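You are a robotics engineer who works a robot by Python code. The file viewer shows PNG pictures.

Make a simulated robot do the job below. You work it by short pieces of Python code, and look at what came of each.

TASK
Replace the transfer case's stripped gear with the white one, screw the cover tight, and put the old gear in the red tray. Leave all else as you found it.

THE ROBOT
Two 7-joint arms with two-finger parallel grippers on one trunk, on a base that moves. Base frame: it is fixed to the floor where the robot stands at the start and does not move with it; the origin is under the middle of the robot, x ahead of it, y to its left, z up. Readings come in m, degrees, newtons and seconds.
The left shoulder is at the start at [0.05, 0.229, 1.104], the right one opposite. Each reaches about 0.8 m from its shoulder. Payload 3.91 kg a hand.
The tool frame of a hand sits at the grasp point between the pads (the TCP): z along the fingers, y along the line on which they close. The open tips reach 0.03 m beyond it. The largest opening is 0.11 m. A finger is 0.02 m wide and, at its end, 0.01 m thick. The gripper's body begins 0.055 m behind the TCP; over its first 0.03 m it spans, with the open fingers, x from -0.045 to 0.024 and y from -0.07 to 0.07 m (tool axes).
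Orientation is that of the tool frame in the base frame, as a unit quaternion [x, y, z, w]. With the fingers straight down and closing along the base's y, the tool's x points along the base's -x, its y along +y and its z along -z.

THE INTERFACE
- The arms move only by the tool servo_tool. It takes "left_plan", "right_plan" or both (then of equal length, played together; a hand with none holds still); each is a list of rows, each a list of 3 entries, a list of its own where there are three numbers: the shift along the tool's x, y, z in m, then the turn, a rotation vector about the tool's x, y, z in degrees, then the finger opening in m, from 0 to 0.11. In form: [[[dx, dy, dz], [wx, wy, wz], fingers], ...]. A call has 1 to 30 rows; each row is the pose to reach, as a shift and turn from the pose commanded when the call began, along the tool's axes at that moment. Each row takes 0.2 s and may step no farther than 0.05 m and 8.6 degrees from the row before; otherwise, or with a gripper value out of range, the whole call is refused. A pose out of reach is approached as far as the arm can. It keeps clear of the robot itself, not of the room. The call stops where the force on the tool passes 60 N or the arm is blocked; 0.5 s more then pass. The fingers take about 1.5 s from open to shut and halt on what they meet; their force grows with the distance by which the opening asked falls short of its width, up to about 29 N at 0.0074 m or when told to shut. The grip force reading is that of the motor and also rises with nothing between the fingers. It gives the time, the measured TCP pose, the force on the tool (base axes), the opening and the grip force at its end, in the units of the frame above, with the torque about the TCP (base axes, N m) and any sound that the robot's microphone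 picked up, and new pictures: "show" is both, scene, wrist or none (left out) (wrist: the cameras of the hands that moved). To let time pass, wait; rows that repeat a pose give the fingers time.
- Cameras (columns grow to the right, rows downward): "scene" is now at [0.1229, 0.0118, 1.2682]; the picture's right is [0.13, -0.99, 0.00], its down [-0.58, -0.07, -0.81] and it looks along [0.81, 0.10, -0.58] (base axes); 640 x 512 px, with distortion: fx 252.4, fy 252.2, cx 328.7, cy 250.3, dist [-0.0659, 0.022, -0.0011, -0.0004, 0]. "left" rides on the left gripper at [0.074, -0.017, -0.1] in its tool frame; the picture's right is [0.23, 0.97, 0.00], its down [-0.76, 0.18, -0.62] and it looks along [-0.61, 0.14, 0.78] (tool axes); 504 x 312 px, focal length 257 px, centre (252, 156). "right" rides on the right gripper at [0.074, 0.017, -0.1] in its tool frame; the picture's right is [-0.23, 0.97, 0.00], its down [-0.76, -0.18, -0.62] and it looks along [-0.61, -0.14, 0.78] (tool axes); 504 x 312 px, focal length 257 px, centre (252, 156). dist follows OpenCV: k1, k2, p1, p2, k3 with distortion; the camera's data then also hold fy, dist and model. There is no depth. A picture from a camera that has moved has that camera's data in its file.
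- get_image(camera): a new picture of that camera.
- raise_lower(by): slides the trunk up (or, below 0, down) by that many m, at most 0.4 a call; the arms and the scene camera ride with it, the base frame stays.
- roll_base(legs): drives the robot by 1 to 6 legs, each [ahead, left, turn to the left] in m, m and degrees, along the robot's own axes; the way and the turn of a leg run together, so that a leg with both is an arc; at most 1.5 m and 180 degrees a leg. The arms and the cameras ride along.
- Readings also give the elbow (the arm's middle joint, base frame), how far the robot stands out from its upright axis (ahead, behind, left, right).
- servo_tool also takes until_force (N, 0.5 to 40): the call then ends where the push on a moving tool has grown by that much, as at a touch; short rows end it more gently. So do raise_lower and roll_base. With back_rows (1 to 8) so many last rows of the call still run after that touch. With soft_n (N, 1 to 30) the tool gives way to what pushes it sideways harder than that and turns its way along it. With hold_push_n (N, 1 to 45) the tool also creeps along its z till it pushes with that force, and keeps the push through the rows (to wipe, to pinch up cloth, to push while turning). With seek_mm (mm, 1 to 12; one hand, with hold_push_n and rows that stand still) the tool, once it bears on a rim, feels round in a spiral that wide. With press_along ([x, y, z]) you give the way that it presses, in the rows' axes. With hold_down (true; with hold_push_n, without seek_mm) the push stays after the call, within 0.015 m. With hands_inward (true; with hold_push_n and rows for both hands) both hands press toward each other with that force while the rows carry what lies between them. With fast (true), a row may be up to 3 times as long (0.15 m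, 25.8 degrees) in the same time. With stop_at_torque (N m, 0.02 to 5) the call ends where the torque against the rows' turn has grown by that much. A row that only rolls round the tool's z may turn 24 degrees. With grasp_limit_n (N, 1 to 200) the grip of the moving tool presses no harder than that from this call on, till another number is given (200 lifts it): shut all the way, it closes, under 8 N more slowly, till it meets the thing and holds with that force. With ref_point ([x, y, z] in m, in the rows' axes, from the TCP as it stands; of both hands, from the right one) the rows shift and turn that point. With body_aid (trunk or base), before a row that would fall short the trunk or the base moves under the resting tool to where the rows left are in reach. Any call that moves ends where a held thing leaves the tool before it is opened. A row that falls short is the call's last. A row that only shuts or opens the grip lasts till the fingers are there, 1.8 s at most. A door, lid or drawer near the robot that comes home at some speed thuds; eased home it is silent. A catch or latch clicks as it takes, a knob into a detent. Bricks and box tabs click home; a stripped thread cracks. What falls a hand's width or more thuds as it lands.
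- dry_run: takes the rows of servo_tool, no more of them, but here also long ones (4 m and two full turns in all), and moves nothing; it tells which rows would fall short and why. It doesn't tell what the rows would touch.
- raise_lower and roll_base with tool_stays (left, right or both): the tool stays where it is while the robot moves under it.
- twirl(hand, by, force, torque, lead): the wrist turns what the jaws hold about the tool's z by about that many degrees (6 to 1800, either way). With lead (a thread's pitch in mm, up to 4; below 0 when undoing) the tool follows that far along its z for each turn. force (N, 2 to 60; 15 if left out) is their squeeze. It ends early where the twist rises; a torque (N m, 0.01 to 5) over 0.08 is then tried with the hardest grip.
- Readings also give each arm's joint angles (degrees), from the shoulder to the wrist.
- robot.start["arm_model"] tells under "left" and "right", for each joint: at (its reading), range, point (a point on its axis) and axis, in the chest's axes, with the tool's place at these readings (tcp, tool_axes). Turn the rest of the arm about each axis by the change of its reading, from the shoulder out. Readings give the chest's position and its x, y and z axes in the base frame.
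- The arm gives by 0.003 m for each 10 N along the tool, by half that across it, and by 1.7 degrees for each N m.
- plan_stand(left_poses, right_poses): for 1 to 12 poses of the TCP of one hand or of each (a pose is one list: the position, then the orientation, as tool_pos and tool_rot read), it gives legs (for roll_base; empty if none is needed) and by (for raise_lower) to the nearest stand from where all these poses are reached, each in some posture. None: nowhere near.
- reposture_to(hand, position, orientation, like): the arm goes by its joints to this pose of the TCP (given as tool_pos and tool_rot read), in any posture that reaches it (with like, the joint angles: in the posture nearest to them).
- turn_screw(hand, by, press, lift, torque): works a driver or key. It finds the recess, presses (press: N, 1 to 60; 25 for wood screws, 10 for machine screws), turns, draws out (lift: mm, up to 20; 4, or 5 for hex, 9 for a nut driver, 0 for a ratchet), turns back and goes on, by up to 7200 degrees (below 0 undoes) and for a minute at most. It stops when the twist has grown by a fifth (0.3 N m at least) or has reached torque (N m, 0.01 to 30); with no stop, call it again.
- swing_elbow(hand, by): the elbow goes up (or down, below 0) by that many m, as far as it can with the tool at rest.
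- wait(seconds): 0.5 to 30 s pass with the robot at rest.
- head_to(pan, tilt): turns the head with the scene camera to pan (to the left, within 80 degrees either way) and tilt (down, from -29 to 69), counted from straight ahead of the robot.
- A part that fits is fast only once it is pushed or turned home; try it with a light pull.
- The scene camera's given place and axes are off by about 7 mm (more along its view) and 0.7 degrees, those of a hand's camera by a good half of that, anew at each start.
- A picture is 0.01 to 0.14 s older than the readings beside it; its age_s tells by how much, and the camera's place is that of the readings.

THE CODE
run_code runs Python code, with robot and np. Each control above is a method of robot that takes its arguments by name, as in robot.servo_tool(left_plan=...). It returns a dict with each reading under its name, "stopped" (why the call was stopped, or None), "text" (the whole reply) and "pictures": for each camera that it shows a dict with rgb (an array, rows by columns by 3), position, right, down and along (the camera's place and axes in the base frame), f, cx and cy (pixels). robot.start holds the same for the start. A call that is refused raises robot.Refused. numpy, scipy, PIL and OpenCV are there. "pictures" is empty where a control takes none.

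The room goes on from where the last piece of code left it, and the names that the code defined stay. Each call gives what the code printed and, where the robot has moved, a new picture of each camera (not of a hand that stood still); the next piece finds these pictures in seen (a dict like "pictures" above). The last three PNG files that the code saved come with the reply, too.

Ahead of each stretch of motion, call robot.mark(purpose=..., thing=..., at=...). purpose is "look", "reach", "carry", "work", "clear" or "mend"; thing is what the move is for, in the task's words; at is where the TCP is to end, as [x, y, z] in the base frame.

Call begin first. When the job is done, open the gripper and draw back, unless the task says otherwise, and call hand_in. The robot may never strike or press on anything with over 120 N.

Request:
begin()

```text
The code runs in /workdir/runs/start0.
t: 0.0
left_tool_pos: [0.3586, 0.3008, 0.9856]
left_tool_rot: [0.0, 1.0, 0.0, 0.0]
left_wrist_force: [-0.1, 0.1, 0.5]
left_torque: [0.02, -0.02, -0.01]
left_width: 0.1101
left_grasp_force: 0.1
left_joint angles: [60.1, 65.6, -39.9, 123.3, -87.9, 115.2, -127.2]
left_elbow: [0.1773, 0.5052, 1.0453]
right_tool_pos: [0.4167, -0.0084, 0.9755]
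right_tool_rot: [0.0, 1.0, 0.0, 0.0]
right_wrist_force: [-0.2, -0.3, -0.5]
right_torque: [0.01, -0.01, -0.02]
right_width: 0.1099
right_grasp_force: 0.0
right_joint angles: [83.4, 14.5, -71.2, 97.6, -94.3, 107.7, -98.7]
right_elbow: [0.3527, -0.2889, 1.076]
trunk travel left (down, up): [-0.324, 0.179]
robot x, y, heading: [0.0019, -0.0009, 0.0]
stands out: [0.461, 0.295, 0.578, 0.349]
chest position: [-0.0008, 0.0, 1.1047]
chest axes: [[1.0, 0.0, 0.0], [0.0, 1.0, 0.0], [0.0, 0.0, 1.0]]
head pan, tilt: [7.2, 35.6]
at 0 s; pictures: scene, right, left
```

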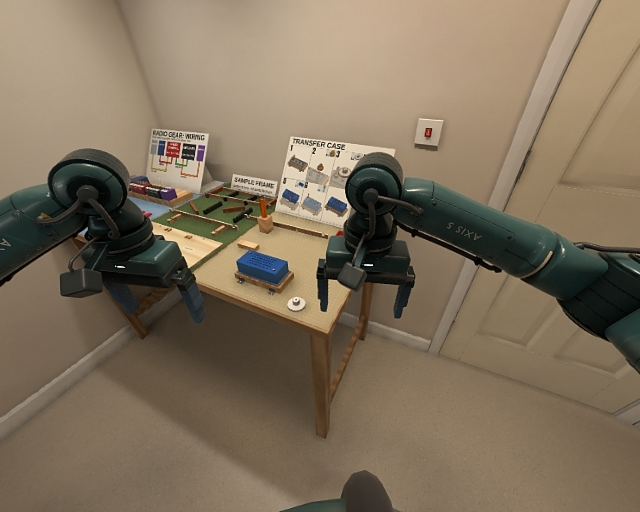

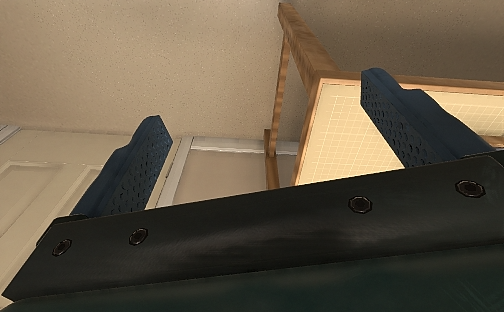

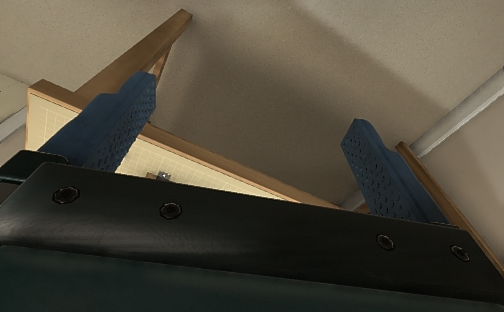

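```python
from PIL import Image
import cv2, json
st=robot.start
print(st.keys())
for k,v in st['pictures'].items():
    print(k,{a:(b if a!='rgb' else b.shape) for a,b in v.items()})
print(json.dumps(st['arm_model'],default=str)[:4000])
def crop(p,x0,y0,x1,y1,s,name):
    im=p['rgb'] if isinstance(p,dict) else p
    c=np.ascontiguousarray(im[y0:y1,x0:x1]).astype(np.uint8)
    c=cv2.resize(c,None,fx=s,fy=s,interpolation=cv2.INTER_CUBIC)
    Image.fromarray(c).save(name)
crop(st['pictures']['scene'],200,120,420,340,5,'a.png')
crop(st['pictures']['scene'],60,110,300,340,4,'b.png')
```

```text
dict_keys(['stopped', 'text', 't', 'left_tool_pos', 'left_tool_rot', 'left_wrist_force', 'left_torque', 'left_width', 'left_grasp_force', 'left_joint angles', 'left_elbow', 'right_tool_pos', 'right_tool_rot', 'right_wrist_force', 'right_torque', 'right_width', 'right_grasp_force', 'right_joint angles', 'right_elbow', 'trunk travel left (down, up)', 'robot x, y, heading', 'stands out', 'chest position', 'chest axes', 'head pan, tilt', 'pictures', 'arm_model'])
scene {'position': array([0.1229, 0.0118, 1.2682]), 'right': array([ 0.1255, -0.9921,  0.    ]), 'down': array([-0.5781, -0.0732, -0.8127]), 'along': array([ 0.8063,  0.102 , -0.5827]), 'f': 252.4, 'cx': 328.7, 'cy': 250.3, 'fy': 252.2, 'dist': array([-0.0659,  0.022 , -0.0011, -0.0004,  0.    ]), 'model': 'radial', 'age_s': 0.02, 'rgb': (512, 640, 3)}
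right {'position': array([0.3427, 0.0089, 1.0748]), 'right': array([2.276e-01, 9.737e-01, 5.000e-04]), 'down': array([ 0.7619, -0.1783,  0.6227]), 'along': array([ 0.6064, -0.1414, -0.7825]), 'f': 257.1, 'cx': 252.0, 'cy': 156.0, 'age_s': 0.024, 'rgb': (312, 504, 3)}
left {'position': array([0.2839, 0.2851, 1.0856]), 'right': array([-2.285e-01,  9.736e-01, -6.000e-04]), 'down': array([0.7611, 0.1789, 0.6234]), 'along': array([ 0.6071,  0.142 , -0.7819]), 'f': 257.1, 'cx': 252.0, 'cy': 156.0, 'age_s': 0.054, 'rgb': (312, 504, 3)}
{"left": {"at": [60.09, 65.62, -39.9, 123.27, -87.92, 115.16, -127.17], "range": [[-66.0, 170.0], [-23.0, 147.0], [-147.0, 147.0], [2.0, 144.0], [-164.0, 164.0], [-115.0, 115.0], [-172.0, 172.0]], "point": [[0.05, 0.1646, 0.0], [0.05, 0.229, 0.0], [0.0833, 0.3137, -0.0191], [0.1787, 0.5061, -0.0563], [0.2469, 0.4492, -0.0149], [0.3585, 0.3021, 0.0719], [0.3585, 0.3021, 0.0169]], "axis": [[0.0, -1.0, 0.0], [0.4987, 0.0, 0.8668], [-0.3578, -0.9108, 0.2059], [0.2858, -0.3167, -0.9044], [-0.5469, 0.7211, -0.4254], [0.7967, 0.6043, 0.0], [-0.0001, 0.0002, 1.0]], "slides": [false, false, false, false, false, false, false], "tcp": [0.3585, 0.302, -0.1181], "tool_axes": [[-1.0, -0.0002, -0.0001], [-0.0002, 1.0, -0.0002], [0.0001, -0.0002, -1.0]]}, "right": {"at": [83.44, 14.55, -71.22, 97.59, -94.27, 107.74, -98.67], "range": [[-66.0, 170.0], [-23.0, 147.0], [-147.0, 147.0], [2.0, 144.0], [-164.0, 164.0], [-115.0, 115.0], [-172.0, 172.0]], "point": [[0.05, -0.1646, 0.0], [0.05, -0.229, 0.0], [0.1394, -0.2524, -0.0103], [0.3536, -0.2885, -0.0284], [0.3871, -0.2007, -0.0006], [0.4164, -0.0086, 0.0616], [0.4164, -0.0086, 0.0066]], "axis": [[0.0, -1.0, 0.0], [-0.1142, 0.0, -0.9935], [0.9616, -0.2512, -0.1105], [0.0278, -0.3116, 0.9498], [0.1437, 0.9415, 0.3047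], [-0.9886, 0.1508, 0.0001], [0.0, 0.0001, -1.0]], "slides": [false, false, false, false, false, false, false], "tcp": [0.4164, -0.0086, -0.1284], "tool_axes": [[-1.0, 0.0001, 0.0], [0.0001, 1.0, 0.0001], [0.0, 0.0001, -1.0]]}}
at 0 s; pictures: a.png, b.png
```

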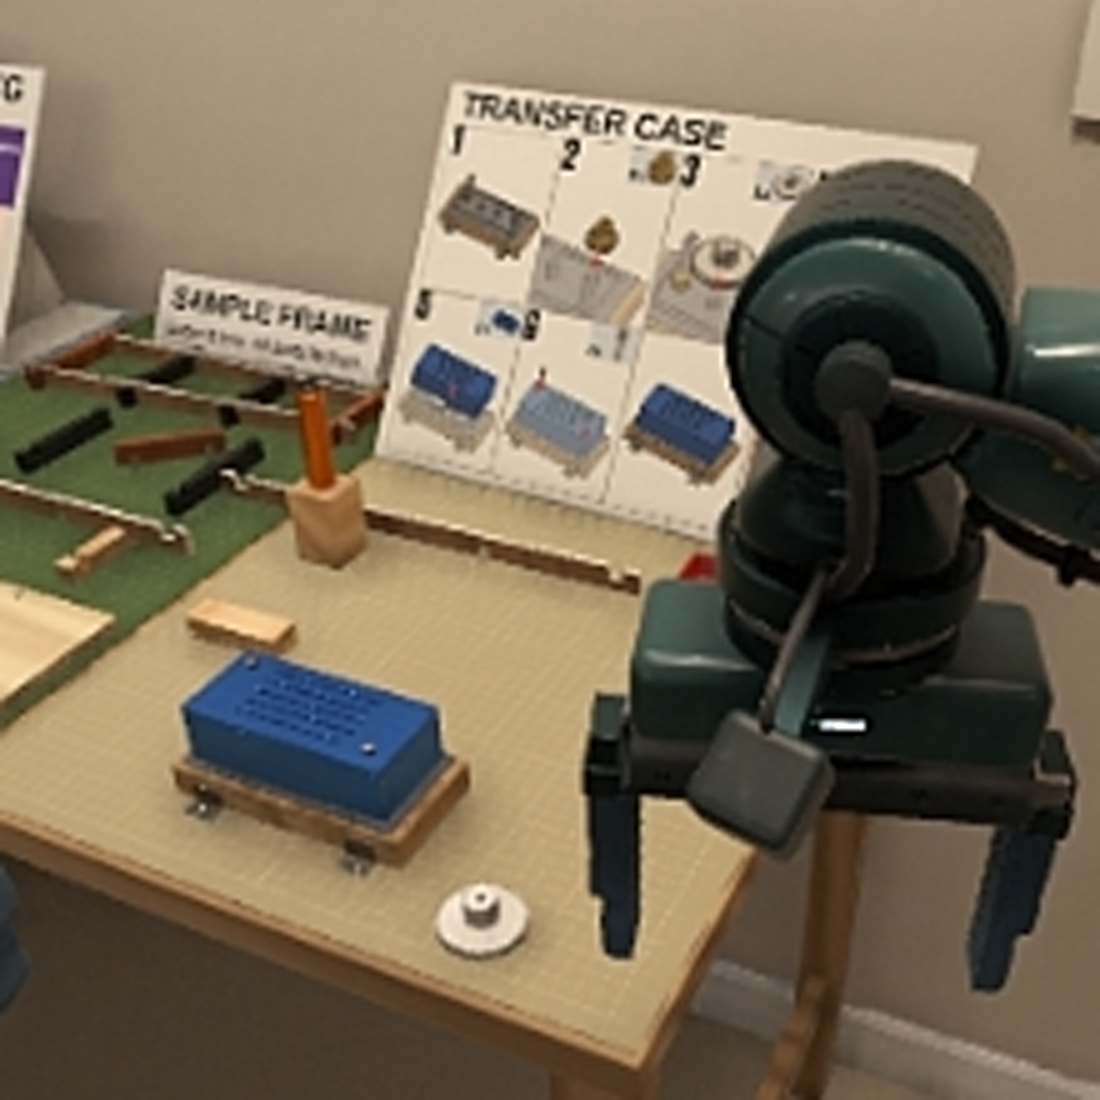

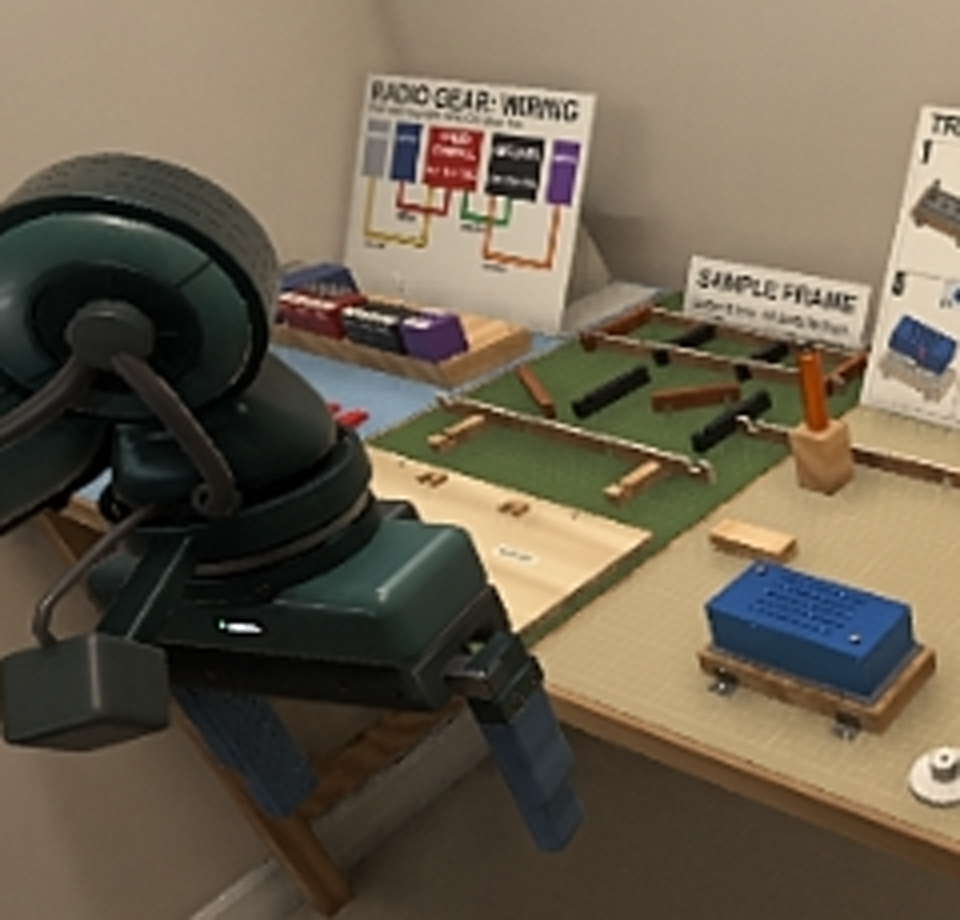

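```python
from scipy.spatial.transform import Rotation as Rot
np.set_printoptions(precision=4,suppress=True,linewidth=150)
def ray(p,u,v):
    if 'dist' in p and p['dist'] is not None:
        K=np.array([[p['f'],0,p['cx']],[0,p.get('fy',p['f']),p['cy']],[0,0,1.]])
        x,y=cv2.undistortPointsIter(np.array([[[u,v]]],float),K,np.array(p['dist'],float),None,None,(cv2.TERM_CRITERIA_COUNT|cv2.TERM_CRITERIA_EPS,50,1e-9))[0,0]
    else:
        x,y=(u-p['cx'])/p['f'],(v-p['cy'])/p['f']
    d=x*np.array(p['right'])+y*np.array(p['down'])+np.array(p['along'])
    return np.array(p['position'],float),d/np.linalg.norm(d)
def onz(p,u,v,z):
    o,d=ray(p,u,v); return o+d*(z-o[2])/d[2]
def proj(p,X):
    X=np.atleast_2d(np.array(X,float))-p['position']
    c=np.stack([X@p['right'],X@p['down'],X@p['along']],1)
    if 'dist' in p:
        K=np.array([[p['f'],0,p['cx']],[0,p.get('fy',p['f']),p['cy']],[0,0,1.]])
        return cv2.projectPoints(c,np.zeros(3),np.zeros(3),K,np.array(p['dist'],float))[0][:,0]
    return np.stack([p['cx']+p['f']*c[:,0]/c[:,2],p['cy']+p['f']*c[:,1]/c[:,2]],1)
def tri(obs):
    A=np.zeros((3,3));b=np.zeros(3);rs=[]
    for p,u,v in obs:
        o,d=ray(p,u,v);M=np.eye(3)-np.outer(d,d);A+=M;b+=M@o;rs.append((o,M))
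    X=np.linalg.solve(A,b)
    return X,[round(float(np.linalg.norm(M@(X-o))),4) for o,M in rs]
S0=st['pictures']['scene'];R0=st['pictures']['right'];L0=st['pictures']['left']
print(tri([(S0,327.5,333),(R0,322,79),(L0,27,88)]))
print('leg foot',onz(S0,323,437,0))
crop(R0,250,0,504,200,4,'a.png');crop(L0,0,0,260,220,4,'b.png');crop(S0,280,280,400,450,6,'c.png')
```

```text
(array([0.4652, 0.0579, 0.8   ]), [0.0035, 0.0024, 0.0015])
leg foot [0.5023 0.0842 0.    ]
at 0 s; pictures: a.png, b.png, c.png
```

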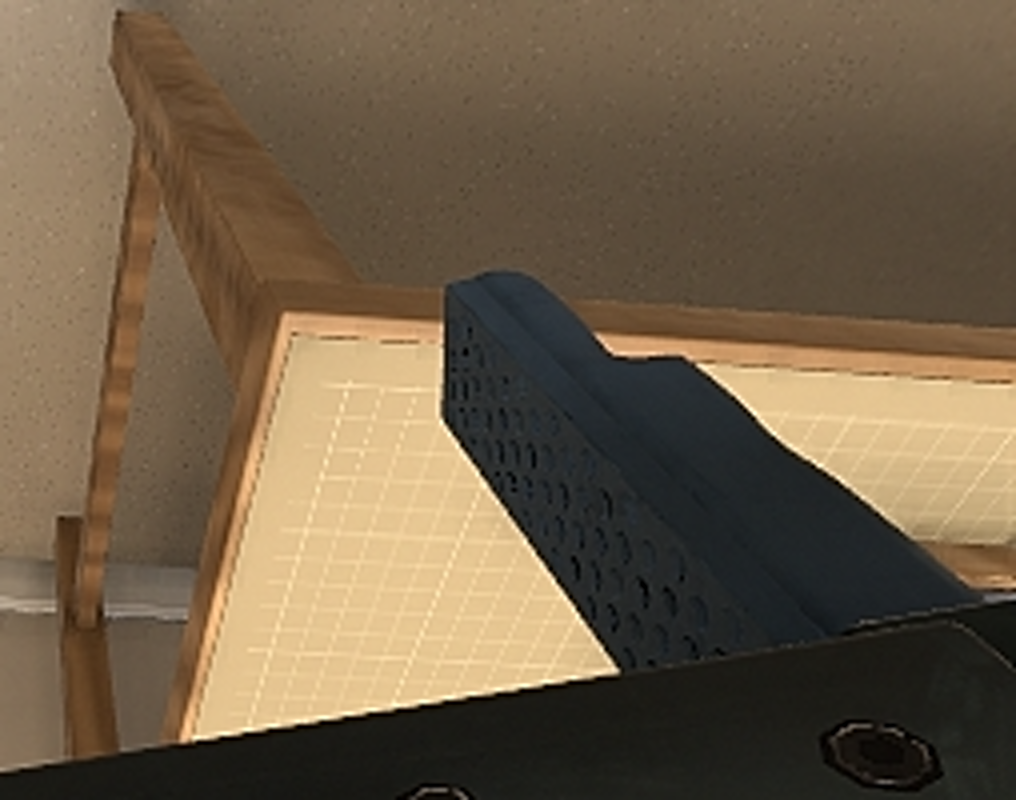

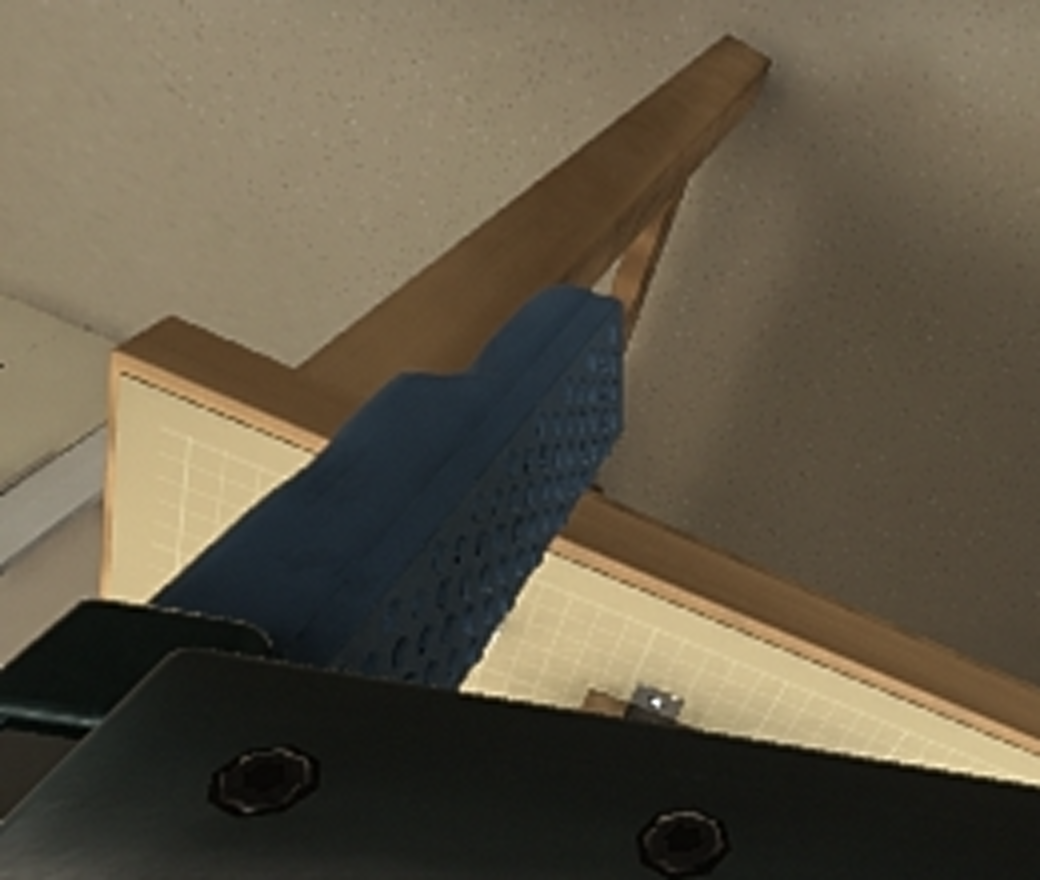

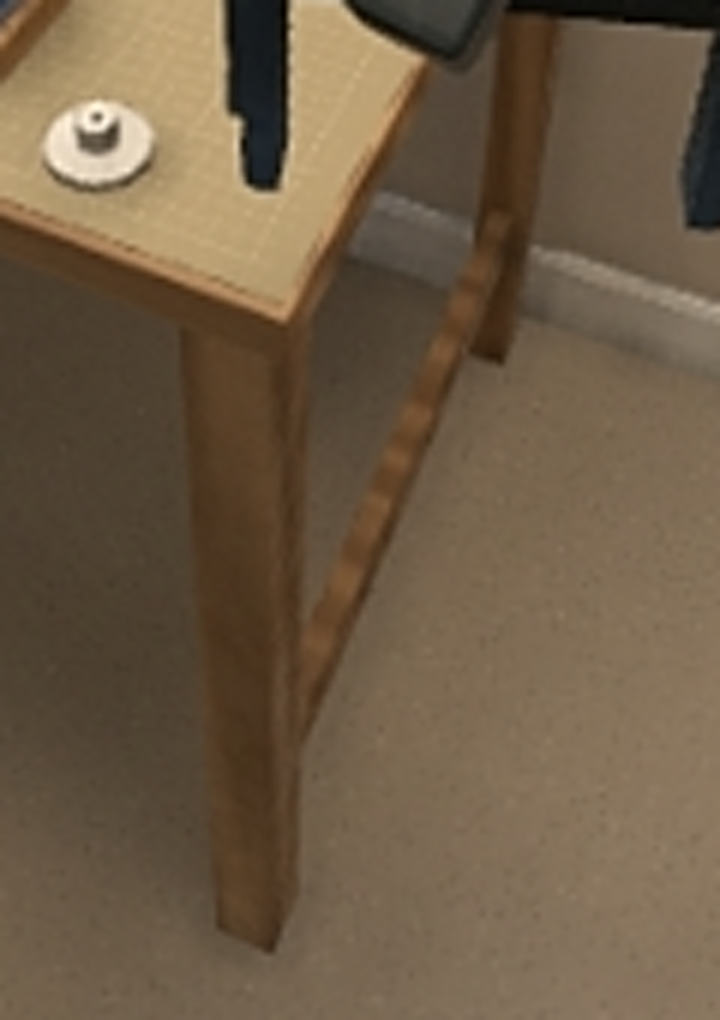

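```python
def A(u,v): return (200+(u+.5)/5-.5,120+(v+.5)/5-.5)
ZT=0.80
for n,(u,v),z in [('corner',(638,1068),ZT),('edge',(0,822),ZT),('side',(755,860),ZT),('gear',(482,920),ZT+.005),('base FL',(173,770),ZT+.02),('base FR',(398,848),ZT+.02),('base BR',(470,765),ZT+.02),
  ('cov FL',(183,707),ZT+.065),('cov FR',(378,775),ZT+.065),('cov BR',(436,708),ZT+.065),('cov BL',(245,650),ZT+.065),('scr1',(251,662),ZT+.065),('scr2',(368,747),ZT+.065),
  ('block foot',(337,568),ZT),('small block',(275,652),ZT),('small block L',(188,632),ZT),('tray',(690,580),ZT),('board L',(378,457),ZT),('board R',(715,540),ZT)]:
    print(n,onz(S0,*A(u,v),z))
print(onz(L0,28,87.5,ZT),onz(L0,259,186,ZT),onz(R0,320.5,78,ZT),onz(R0,503,89.5,ZT))
```

```text
corner [0.4603 0.0578 0.8   ]
edge [0.57   0.4224 0.8   ]
side [0.5951 0.0142 0.8   ]
gear [0.5321 0.144  0.805 ]
base FL [0.6026 0.3317 0.82  ]
base FR [0.5606 0.1927 0.82  ]
base BR [0.6278 0.1718 0.82  ]
cov FL [0.6028 0.3157 0.865 ]
cov FR [0.5641 0.1983 0.865 ]
cov BR [0.6191 0.1839 0.865 ]
cov BL [0.6562 0.3028 0.865 ]
scr1 [0.6457 0.2952 0.865 ]
scr2 [0.584  0.2095 0.865 ]
block foot [0.8462 0.3228 0.8   ]
small block [0.7425 0.3296 0.8   ]
small block L [0.7569 0.3952 0.8   ]
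tray [0.8614 0.0741 0.8   ]
board L [1.0169 0.3453 0.8   ]
board R [0.918  0.0613 0.8   ]
[0.4658 0.0578 0.8   ] [0.5617 0.3614 0.8   ] [0.466  0.0576 0.8   ] [0.5267 0.2581 0.8   ]
at 0 s; pictures: none, as the robot has not moved
```

```python
from scipy.optimize import least_squares
AM=st['arm_model']
def fk(h,q):
    m=AM[h];R=np.eye(3);t=np.zeros(3);pts=[]
    for i in range(7):
        p=np.array(m['point'][i]);a=np.array(m['axis'][i]);a=a/np.linalg.norm(a)
        pts.append(R@p+t)
        Ri=Rot.from_rotvec(a*np.radians(q[i]-m['at'][i])).as_matrix()
        t=R@(p-Ri@p)+t;R=R@Ri
    return R@np.array(m['tcp'])+t,R@np.array(m['tool_axes']).T,pts
def Rdown(yaw): return Rot.from_euler('z',yaw,degrees=True).as_matrix()@np.diag([-1.,1,-1])
def ik(h,p,R,q0=None):
    m=AM[h];rg=np.array(m['range']);q0=np.clip(np.array(q0 if q0 is not None else m['at']),rg[:,0]+.1,rg[:,1]-.1)
    def f(q):
        P,Q,_=fk(h,q)
        return np.r_[(P-p)*1000,np.degrees(Rot.from_matrix(R.T@Q).as_rotvec())*3,(q-q0)*0.002]
    r=least_squares(f,q0,bounds=(rg[:,0],rg[:,1]));return r.x.round(0),round(float(np.linalg.norm(r.fun[:6])),2)
for dz in (0,0.08,0.15):
    print('trunk',dz)
    for h,p in [('left',(0.65,0.154,0.93)),('left',(0.65,0.154,1.04)),('left',(0.45,0.05,1.0)),('left',(0.42,-0.05,1.0)),('left',(0.42,-0.05,1.04)),('right',(0.434,0,0.86)),('right',(0.74,-0.14,0.85)),('right',(0.39,-0.126,0.84)),('right',(0.32,-0.306,0.975))]:
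        print(h,p,*ik(h,np.array(p)-[0,0,1.1047+dz],Rdown(0)))
for z in (0.1,0.2,0.3): print(onz(S0,365,472,z),onz(S0,300,505,z))
print(onz(S0,0,440,0),onz(S0,135,335,0))
th=np.radians(-17.1);U=np.array([np.cos(th),np.sin(th),0]);V=np.array([-np.sin(th),np.cos(th),0])
print(onz(S0,0,440,0)@V,onz(S0,135,335,0)@V)
ims=[robot.get_image(camera='scene') for i in range(8)]
print(ims[0].keys(),ims[-1]['text'])
av=np.mean([i['pictures']['scene']['rgb'].astype(float) for i in ims],0)
crop(av,225,185,305,300,9,'a.png')
```

```text
trunk 0
left (0.65, 0.154, 0.93) [  87.    4.  -65.   24. -114.   96. -162.] 0.0
left (0.65, 0.154, 1.04) [ 100.   -4.  -68.    8. -110.  102. -169.] 4.22
left (0.45, 0.05, 1.0) [  81.   17.  -63.   94.  -98.  115. -108.] 0.0
left (0.42, -0.05, 1.0) [  81.    1.  -64.   87. -101.  115.  -99.] 0.0
left (0.42, -0.05, 1.04) [ 88.   1. -65.  84. -95. 115. -98.] 0.0
right (0.434, 0, 0.86) [  74.   14.  -80.   93. -106.   96. -104.] 0.0
right (0.74, -0.14, 0.85) [  83.   -4.  -85.    8.  -97.   70. -169.] 59.55
right (0.39, -0.126, 0.84) [  68.   39.  -79.  115. -107.   94. -106.] 0.0
right (0.32, -0.306, 0.975) [  80.   79.  -66.  131.  -82.  102. -127.] 0.0
trunk 0.08
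left (0.65, 0.154, 0.93) [  80.    2.  -67.   19. -115.   88. -164.] 0.0
left (0.65, 0.154, 1.04) [  90.    3.  -65.   22. -113.   99. -163.] 0.0
left (0.45, 0.05, 1.0) [  69.   18.  -62.   96. -109.  112. -111.] 0.0
left (0.42, -0.05, 1.0) [  71.    2.  -66.   89. -111.  111. -101.] 0.0
left (0.42, -0.05, 1.04) [  75.    1.  -64.   88. -107.  114. -100.] 0.0
right (0.434, 0, 0.86) [  67.   14.  -86.   88. -112.   88. -106.] 0.0
right (0.74, -0.14, 0.85) [  76.   -4.  -79.    8. -104.   62. -168.] 69.13
right (0.39, -0.126, 0.84) [  62.   38.  -86.  109. -115.   85. -109.] 0.0
right (0.32, -0.306, 0.975) [  73.   80.  -76.  133.  -94.   90. -128.] 0.0
trunk 0.15
left (0.65, 0.154, 0.93) [  75.   -4.  -58.    8. -125.   78. -170.] 5.59
left (0.65, 0.154, 1.04) [  83.    4.  -66.   24. -114.   93. -162.] 0.0
left (0.45, 0.05, 1.0) [  62.   19.  -66.   95. -116.  105. -113.] 0.0
left (0.42, -0.05, 1.0) [  63.    3.  -70.   88. -119.  105. -104.] 0.0
left (0.42, -0.05, 1.04) [  67.    3.  -68.   89. -114.  109. -103.] 0.0
right (0.434, 0, 0.86) [  62.   12.  -90.   80. -117.   80. -109.] 0.0
right (0.74, -0.14, 0.85) [  70.   -3.  -77.    8. -108.   53. -168.] 83.67
right (0.39, -0.126, 0.84) [  57.   35.  -90.  101. -121.   77. -111.] 0.0
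right (0.32, -0.306, 0.975) [  66.   78.  -83.  130. -105.   80. -127.] 0.0
[ 0.3809 -0.089   0.1   ] [0.2656 0.1267 0.1   ]
[ 0.3588 -0.0803  0.2   ] [0.2534 0.1169 0.2   ]
[ 0.3368 -0.0717  0.3   ] [0.2412 0.107  0.3   ]
[0.318  1.4489 0.    ] [0.8603 1.2801 0.    ]
1.4783021405000931 1.4765131990212446
dict_keys(['stopped', 'text', 'taken', 'pictures']) taken
at 0 s; pictures: a.png
```

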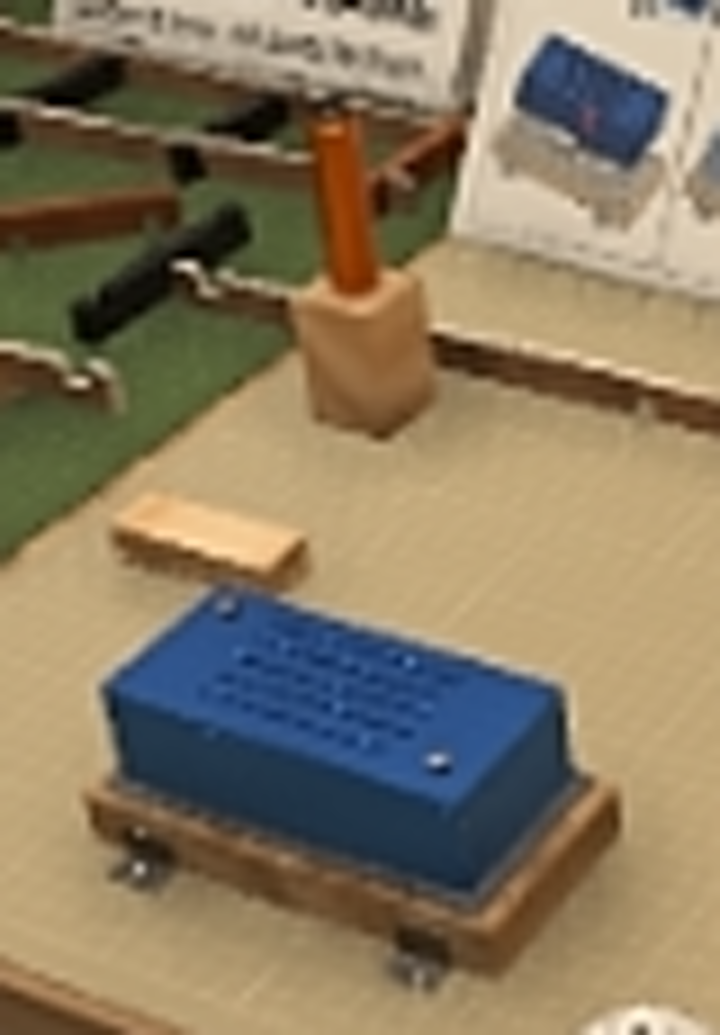

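```python
tgt=0.12*U+0.41*V
print(tgt, ik('right',np.array([0.28,-0.296,0.9755-1.1047]),Rdown(17)))
Vm=np.array([[np.sin(th)/th,-(1-np.cos(th))/th],[(1-np.cos(th))/th,np.sin(th)/th]])
al=np.linalg.solve(Vm,tgt[:2]-np.array([0.0019,-0.0009]));print(al)
Lend=tgt+0.3586*U+0.3008*V+[0,0,0.9856]
robot.mark(purpose='reach',thing='transfer case and its screwdriver',at=Lend.tolist())
r=robot.roll_base(legs=[[float(al[0]),float(al[1]),-17.1]],tool_stays='right')
print(r['text']);last=r
```

```text
[0.2353 0.3566 0.    ] (array([  82.,   83.,  -66.,  140.,  -78.,  101., -139.]), 0.0)
[0.1783 0.3897]
t: 9.1
left_tool_pos: [0.6641, 0.5405, 0.9866]
left_tool_rot: [0.149, 0.989, 0.0, -0.001]
left_wrist_force: [-1.1, -0.1, 0.1]
left_torque: [0.0, 0.0, 0.03]
left_width: 0.1101
left_grasp_force: 0.1
left_joint angles: [60.1, 65.6, -39.9, 123.3, -87.9, 115.2, -127.2]
left_elbow: [0.5506, 0.7894, 1.0461]
right_tool_pos: [0.4154, -0.0078, 0.9746]
right_tool_rot: [-0.001, 1.0, -0.001, 0.002]
right_wrist_force: [0.2, 0.1, 0.0]
right_torque: [0.01, -0.03, 0.0]
right_width: 0.1099
right_grasp_force: 0.0
right_joint angles: [69.9, 81.5, -53.3, 139.4, -79.2, 103.0, -139.0]
right_elbow: [0.1814, -0.183, 1.0951]
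trunk travel left (down, up): [-0.324, 0.179]
robot x, y, heading: [0.23, 0.3542, -17.0]
stands out: [0.406, 0.295, 0.578, 0.598]
chest position: [0.2324, 0.357, 1.1044]
chest axes: [[0.9559, -0.2936, 0.0003], [0.2936, 0.9559, 0.0002], [-0.0003, -0.0001, 1.0]]
head pan, tilt: [7.2, 35.6]
at 9 s; pictures: scene, left
```

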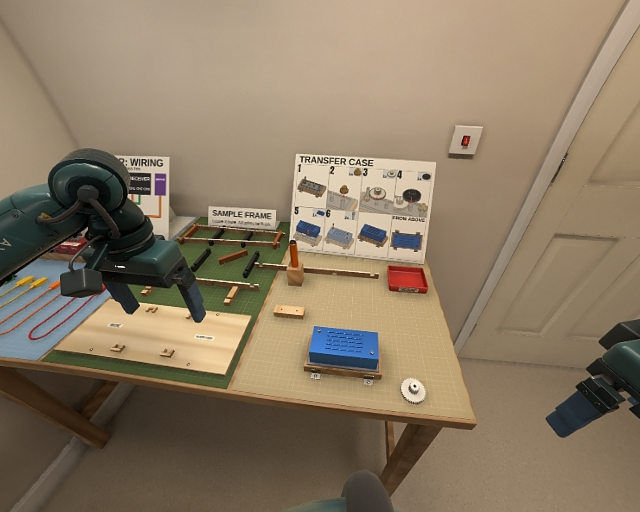

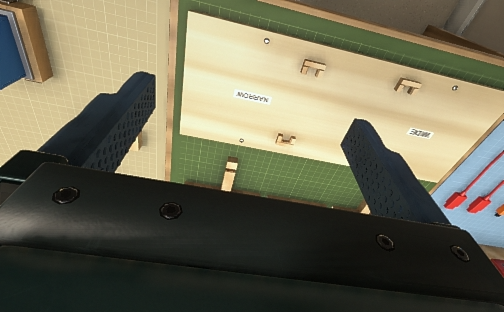

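```python
def snap(cam,n=8):
    ims=[robot.get_image(camera=cam)['pictures'][cam] for i in range(n)]
    p=dict(ims[-1]);p['rgb']=np.mean([i['rgb'].astype(float) for i in ims],0);return p
def crop(p,x0,y0,x1,y1,s,name,pts=None,gain=1.0,gamma=1.0):
    im=p['rgb'] if isinstance(p,dict) else p
    c=np.ascontiguousarray(im[y0:y1,x0:x1]).astype(np.float32)
    c=cv2.resize(c,None,fx=s,fy=s,interpolation=cv2.INTER_LANCZOS4)
    c=(255*(np.clip(c*gain,0,255)/255)**gamma).astype(np.uint8)
    if pts is not None:
        for u,v in pts:
            cv2.drawMarker(c,(int(round((u-x0+.5)*s-.5)),int(round((v-y0+.5)*s-.5))),(255,0,255),cv2.MARKER_CROSS,9,1)
    Image.fromarray(c).save(name)
    return lambda u,v:(x0+(u+.5)/s-.5,y0+(v+.5)/s-.5)
S1=snap('scene');L1=snap('left')
ca=crop(S1,285,148,445,270,8,'a.png');cb=crop(S1,260,230,440,330,7,'b.png');cc=crop(S1,295,315,435,410,9,'c.png')
```

```text
at 9 s; pictures: a.png, b.png, c.png
```

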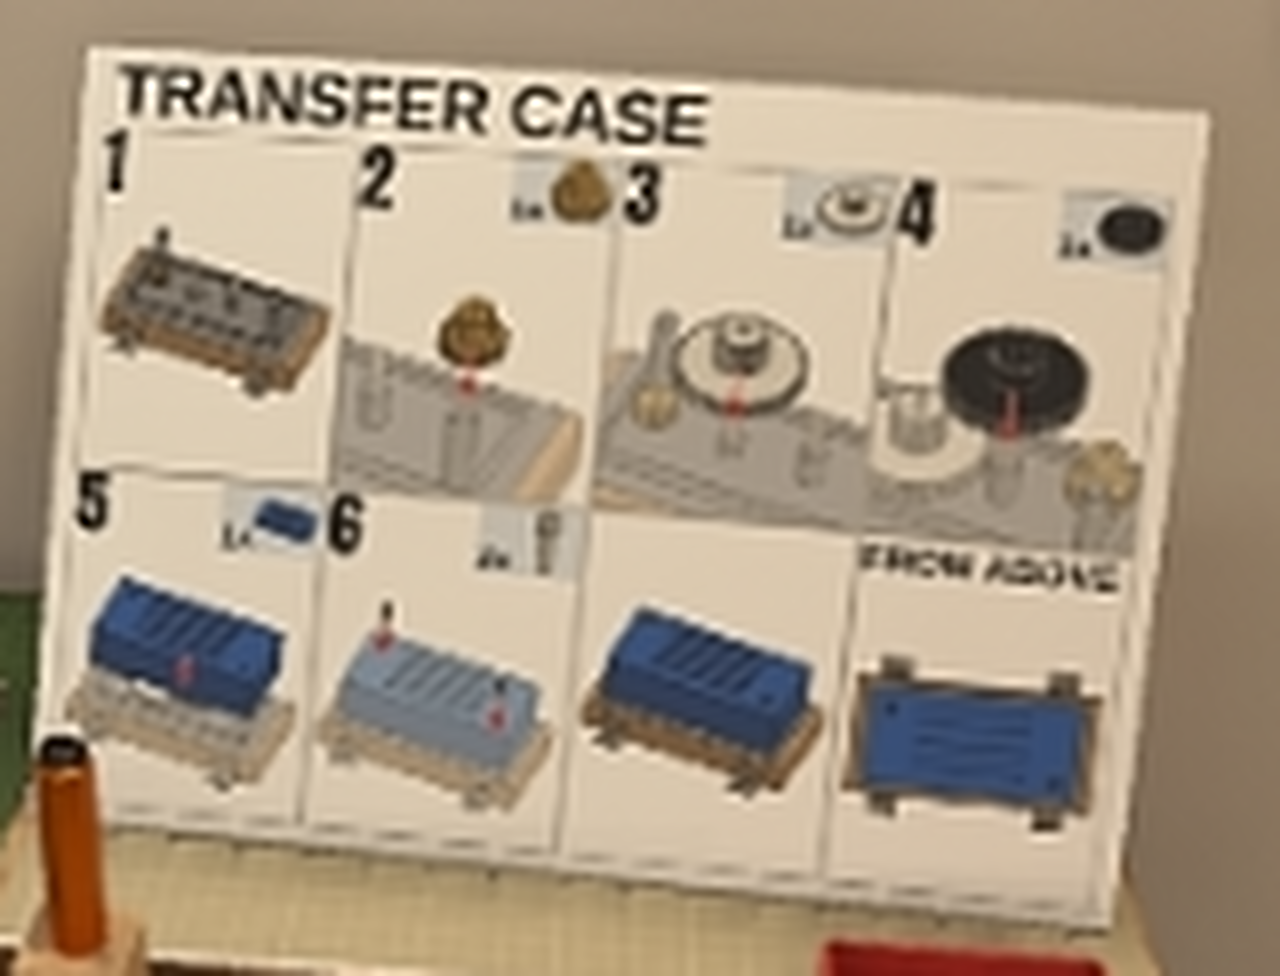

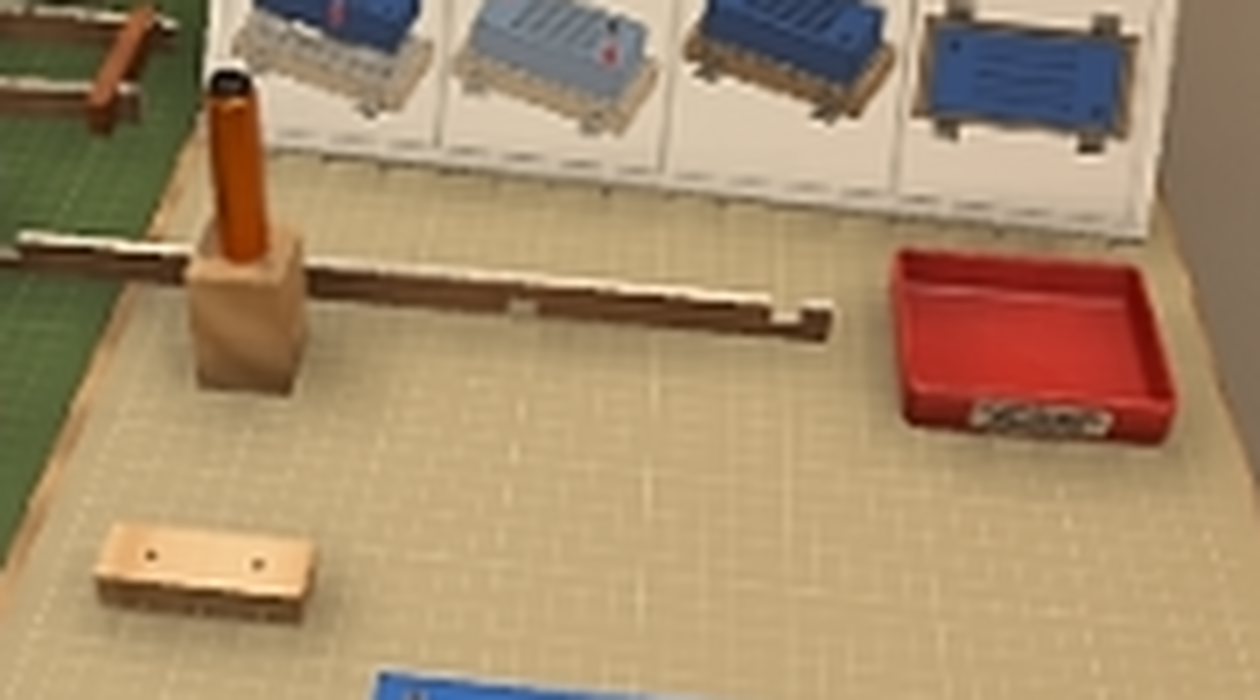

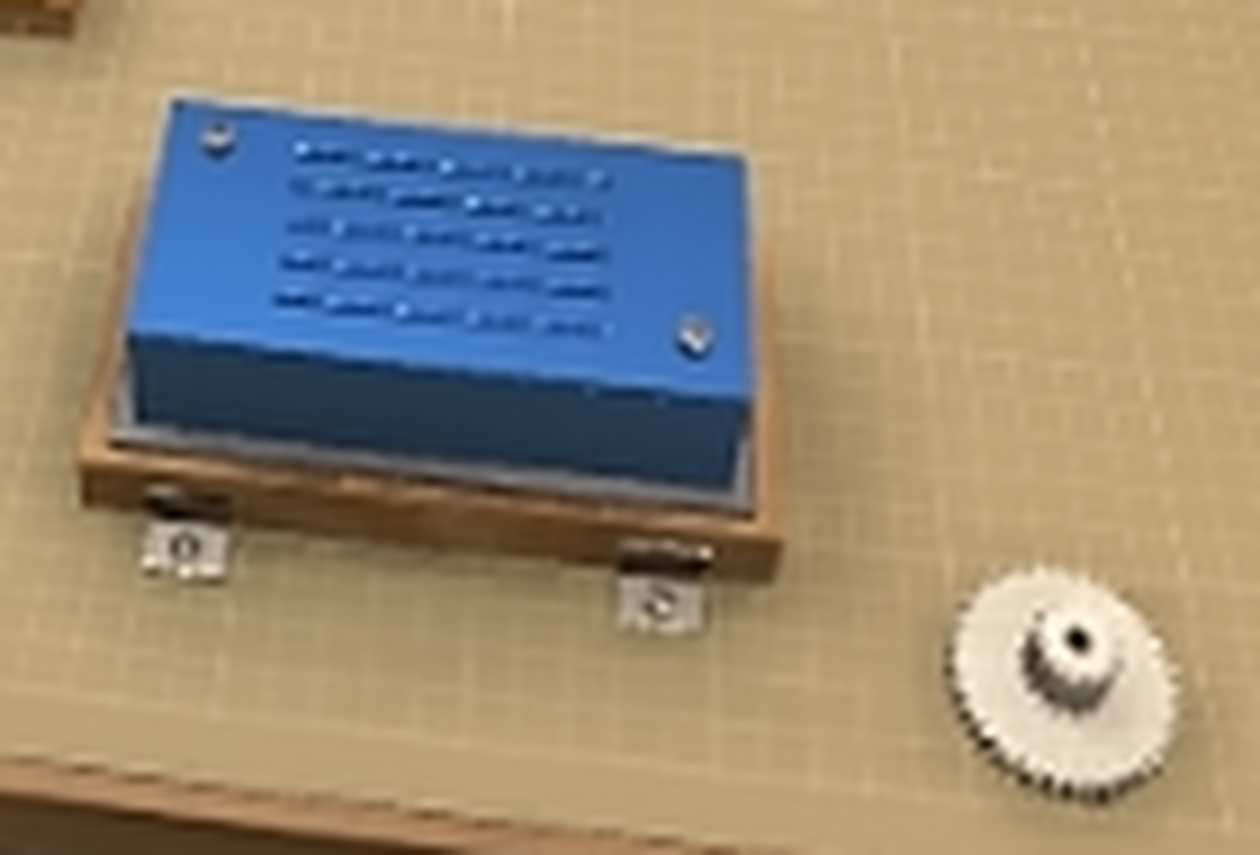

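```python
RW=np.stack([U,V,[0,0,1.]],1)  # table frame -> base
def W(x): return RW.T@np.array(x)
def B(x): return RW@np.array(x,float)
c0=lambda u,v:(225+(u+.5)/9-.5,185+(v+.5)/9-.5)
F={'covFL':(c0(103,688),cc(126,333)),'covFR':(c0(455,808),cc(751,401)),'covBR':(c0(561,686),cc(746,158)),'covBL':(c0(217,585),cc(173,98)),
 'scr1':(c0(227,606),cc(218,137)),'scr2':(c0(438,760),cc(695,336)),'baseFL':(c0(83,797),cc(80,460)),'baseFR':(c0(492,938),cc(783,541)),
 'drvtop':(c0(333,107),cb(229,80)),'blkfootFR':(c0(383,438),cb(292,392)),'blkfootFL':(c0(312,420),cb(198,386)),'blktopFL':(c0(293,305),cb(187,280)),
 'sblkFL':(c0(111,527),cb(95,574)),'sblkBL':(c0(150,494),cb(115,523)),'sblkBR':(c0(307,535),cb(318,540)),'sblkFR':(c0(270,572),cb(305,594)),
 'gearhole':(A(481,897),cc(1077,639)),'br1':(c0(141,872),cc(185,547)),'br2':(c0(417,970),cc(660,605))}
for k,(a,b) in F.items():
    X,e=tri([(S0,*a),(S1,*b)]);print(k,W(X),e)
for n,(u,v),z in [('trayFL',cb(905,422),.8),('trayFR',cb(1165,445),.8),('trayBLtop',cb(895,248),.825),('trayBRtop',cb(1140,265),.825),('trayFRtop',cb(1176,405),.825),('hole1',cb(151,554),.816),('hole2',cb(258,564),.816),('railend',cb(828,342),.8)]:
    print(n,W(onz(S1,u,v,z)))
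print(W(last['left_tool_pos']),W(last['right_tool_pos']),W(last['chest position']))
```

```text
covFL [0.4938 0.4911 0.8543] [0.0007, 0.0007]
covFR [0.4947 0.3661 0.8523] [0.0012, 0.0012]
covBR [0.5505 0.3661 0.8556] [0.001, 0.001]
covBL [0.549  0.4914 0.8571] [0.0017, 0.0017]
scr1 [0.5395 0.4797 0.8584] [0.0014, 0.0014]
scr2 [0.5043 0.3776 0.8582] [0.001, 0.001]
baseFL [0.4858 0.502  0.815 ] [0.0018, 0.0018]
baseFR [0.488  0.3549 0.8126] [0.0012, 0.0012]
drvtop [0.7381 0.575  0.9271] [0.0009, 0.0009]
blkfootFR [0.7144 0.5559 0.8017] [0.0017, 0.0017]
blkfootFL [0.7172 0.5934 0.7983] [0.001, 0.001]
blktopFL [0.7179 0.5927 0.8505] [0.0014, 0.0014]
sblkFL [0.6103 0.5999 0.8113] [0.0017, 0.0017]
sblkBL [0.6313 0.599  0.8134] [0.0017, 0.0017]
sblkBR [0.6328 0.5286 0.8137] [0.0015, 0.0015]
sblkFR [0.6112 0.5287 0.8113] [0.0016, 0.0016]
gearhole [0.4734 0.2973 0.814 ] [0.0009, 0.0009]
br1 [0.4794 0.4788 0.7976] [0.0013, 0.0013]
br2 [0.4804 0.3784 0.7963] [0.0007, 0.0007]
trayFL [0.7309 0.3249 0.8   ]
trayFR [0.73  0.229 0.8  ]
trayBLtop [0.8041 0.3277 0.825 ]
trayBRtop [0.8051 0.2311 0.825 ]
trayFRtop [0.725  0.2316 0.825 ]
hole1 [0.6194 0.5819 0.816 ]
hole2 [0.6199 0.5455 0.816 ]
railend [0.7727 0.3524 0.8   ]
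[0.4758 0.7119 0.9866] [0.3993 0.1147 0.9746] [0.1172 0.4096 1.1044]
at 9 s; pictures: none, as the robot has not moved
```

```python
from scipy.spatial.transform import Slerp
def RT(yaw=0): return RW@Rdown(yaw)
def pose(h,r=None):
    r=r or last; return np.array(r[h+'_tool_pos'],float),Rot.from_quat(r[h+'_tool_rot']).as_matrix()
GR={'left':0.11,'right':0.11}
def smoothpath(P,rad):
    P=[np.array(p,float) for p in P];out=[P[0]]
    for i in range(1,len(P)-1):
        a,b,c=P[i-1],P[i],P[i+1];la,lc=np.linalg.norm(b-a),np.linalg.norm(c-b)
        ra=min(rad,la*(0.5));rc=min(rad,lc*0.5)
        s=b+(a-b)/la*ra;e=b+(c-b)/lc*rc
        for t in np.linspace(0,1,12): out.append((1-t)**2*s+2*t*(1-t)*b+t*t*e)
    out.append(P[-1]);out=np.array(out)
    d=np.r_[0,np.cumsum(np.linalg.norm(np.diff(out,axis=0),axis=1))]
    return out,d
def prof(n,ramp=0.3):
    t=np.linspace(0,1,1001);v=np.clip(np.minimum(t,1-t)/ramp,0,1);v=0.15+0.85*v;s=np.cumsum(v);s=(s-s[0])/(s[-1]-s[0])
    return np.interp(np.arange(1,n+1)/n,t,s)
def rows(h,wps,R=None,w=None,speed=0.15,rad=0.03,n=None,rot_span=(0,1),w_span=(0,1)):
    p0,R0=pose(h);R=R0 if R is None else R
    pts,d=smoothpath([p0]+[B(x) for x in wps],rad)
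    rv=Rot.from_matrix(R0.T@R).as_rotvec(degrees=True)
    if n is None: n=int(max(2,np.ceil(d[-1]/(speed*0.2)),np.ceil(np.linalg.norm(rv)/(6*(rot_span[1]-rot_span[0])))))
    n=min(n,30);w0=GR[h];w=w0 if w is None else w;out=[]
    for s in prof(n):
        p=np.array([np.interp(s*d[-1],d,pts[:,k]) for k in range(3)])
        sr=np.clip((s-rot_span[0])/(rot_span[1]-rot_span[0]),0,1);sw=np.clip((s-w_span[0])/(w_span[1]-w_span[0]),0,1)
        out.append([(R0.T@(p-p0)).tolist(),(rv*sr).tolist(),float(w0+(w-w0)*sw)])
    return out
def status(h,r=None):
    r=r or last;p,R=pose(h,r);Rw=RW.T@R
    print(h,'t',r['t'],'W',W(p),'zaxis',Rw[:,2],'yaw %.2f'%np.degrees(np.arctan2(-Rw[0,1],Rw[1,1])),'F',W(r[h+'_wrist_force']).round(1),'T',W(r[h+'_torque']).round(2),'w',r[h+'_width'],'g',r[h+'_grasp_force'],'q',r[h+'_joint angles'],'stop',r['stopped'],[l for l in r['text'].split('\n') if 'sound' in l or 'hear' in l])
def servo(h,plan,**kw):
    global last
    last=robot.servo_tool(**{h+'_plan':plan},**kw);GR[h]=plan[-1][2];status(h);return last
def go(h,wps,R=None,w=None,speed=0.15,rad=0.03,n=None,rot_span=(0,1),w_span=(0,1),**kw):
    return servo(h,rows(h,wps,R,w,speed,rad,n,rot_span,w_span),**kw)
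def mark(p,t,x): robot.mark(purpose=p,thing=t,at=B(x).tolist())
def hsnap(h,n=6):
    p=snap(h,n);p['tcp'],p['R']=pose(h);p['hand']=h;p['w']=last[h+'_width'];return p
print(robot.dry_run(left_plan=rows('left',[(0.736,0.575,0.985),(0.736,0.575,0.893)],RT(0),0.06))['text'])
mark('reach','screwdriver',(0.736,0.575,0.893))
go('left',[(0.70,0.59,0.985)],RT(0),0.07)
L2=hsnap('left');crop(L2,0,0,504,312,2,'a.png')
```

```text
every row is in reach
left t 11.2 W [0.6999 0.5913 0.9846] zaxis [ 0.0037  0.0026 -1.    ] yaw -0.03 F [-0.2  0.4  0.3] T [-0.    0.01  0.  ] w 0.0716 g 0.0 q [90.7, 25.4, -76.7, 63.8, -95.9, 102.5, -142.2] stop None []
at 11 s; pictures: scene, left, a.png
```

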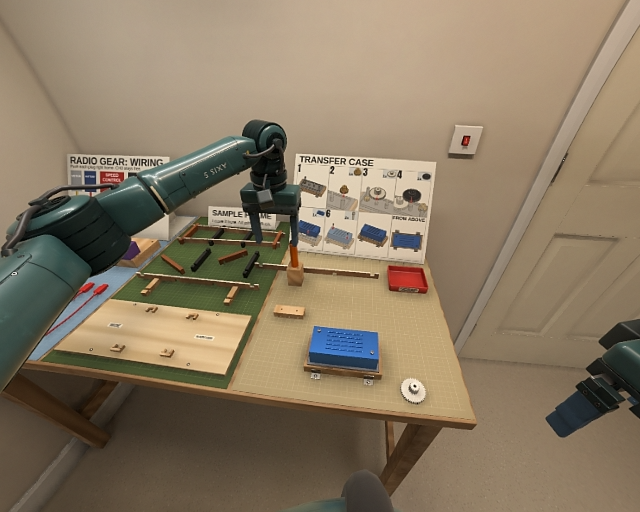

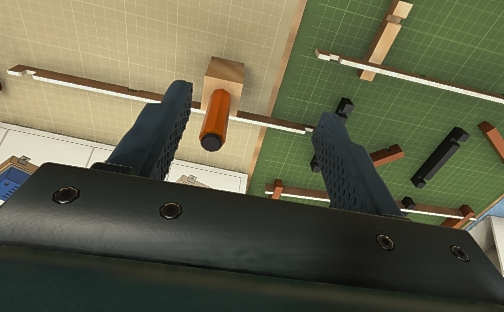

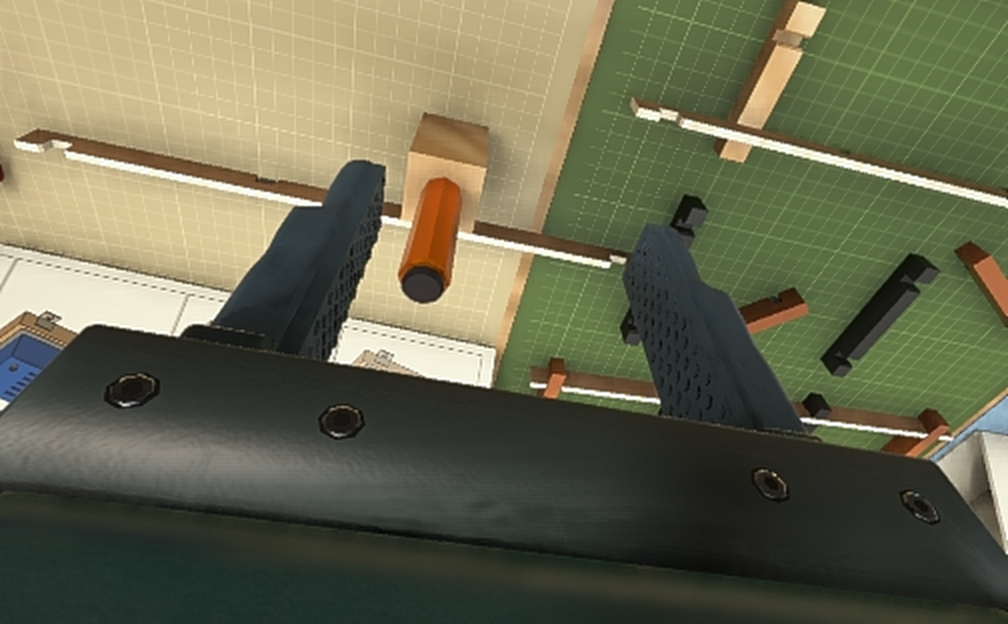

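```python
cd=crop(L2,180,45,270,165,9,'a.png')
print(L2['position'],L2['R'].T@(L2['position']-L2['tcp']),L2['R'].T@L2['right'],L2['R'].T@L2['down'],L2['R'].T@L2['along'])
ce=crop(L2,140,65,220,190,8,'b.png',gamma=0.7);cf=crop(L2,295,100,375,215,8,'c.png',gamma=0.7)
```

```text
[0.7664 0.365  1.0829] [ 0.0743 -0.0169 -0.0986] [ 0.2292  0.9734 -0.0011] [-0.7614  0.1785 -0.6233] [-0.6065  0.1436  0.782 ]
at 11 s; pictures: a.png, b.png, c.png
```

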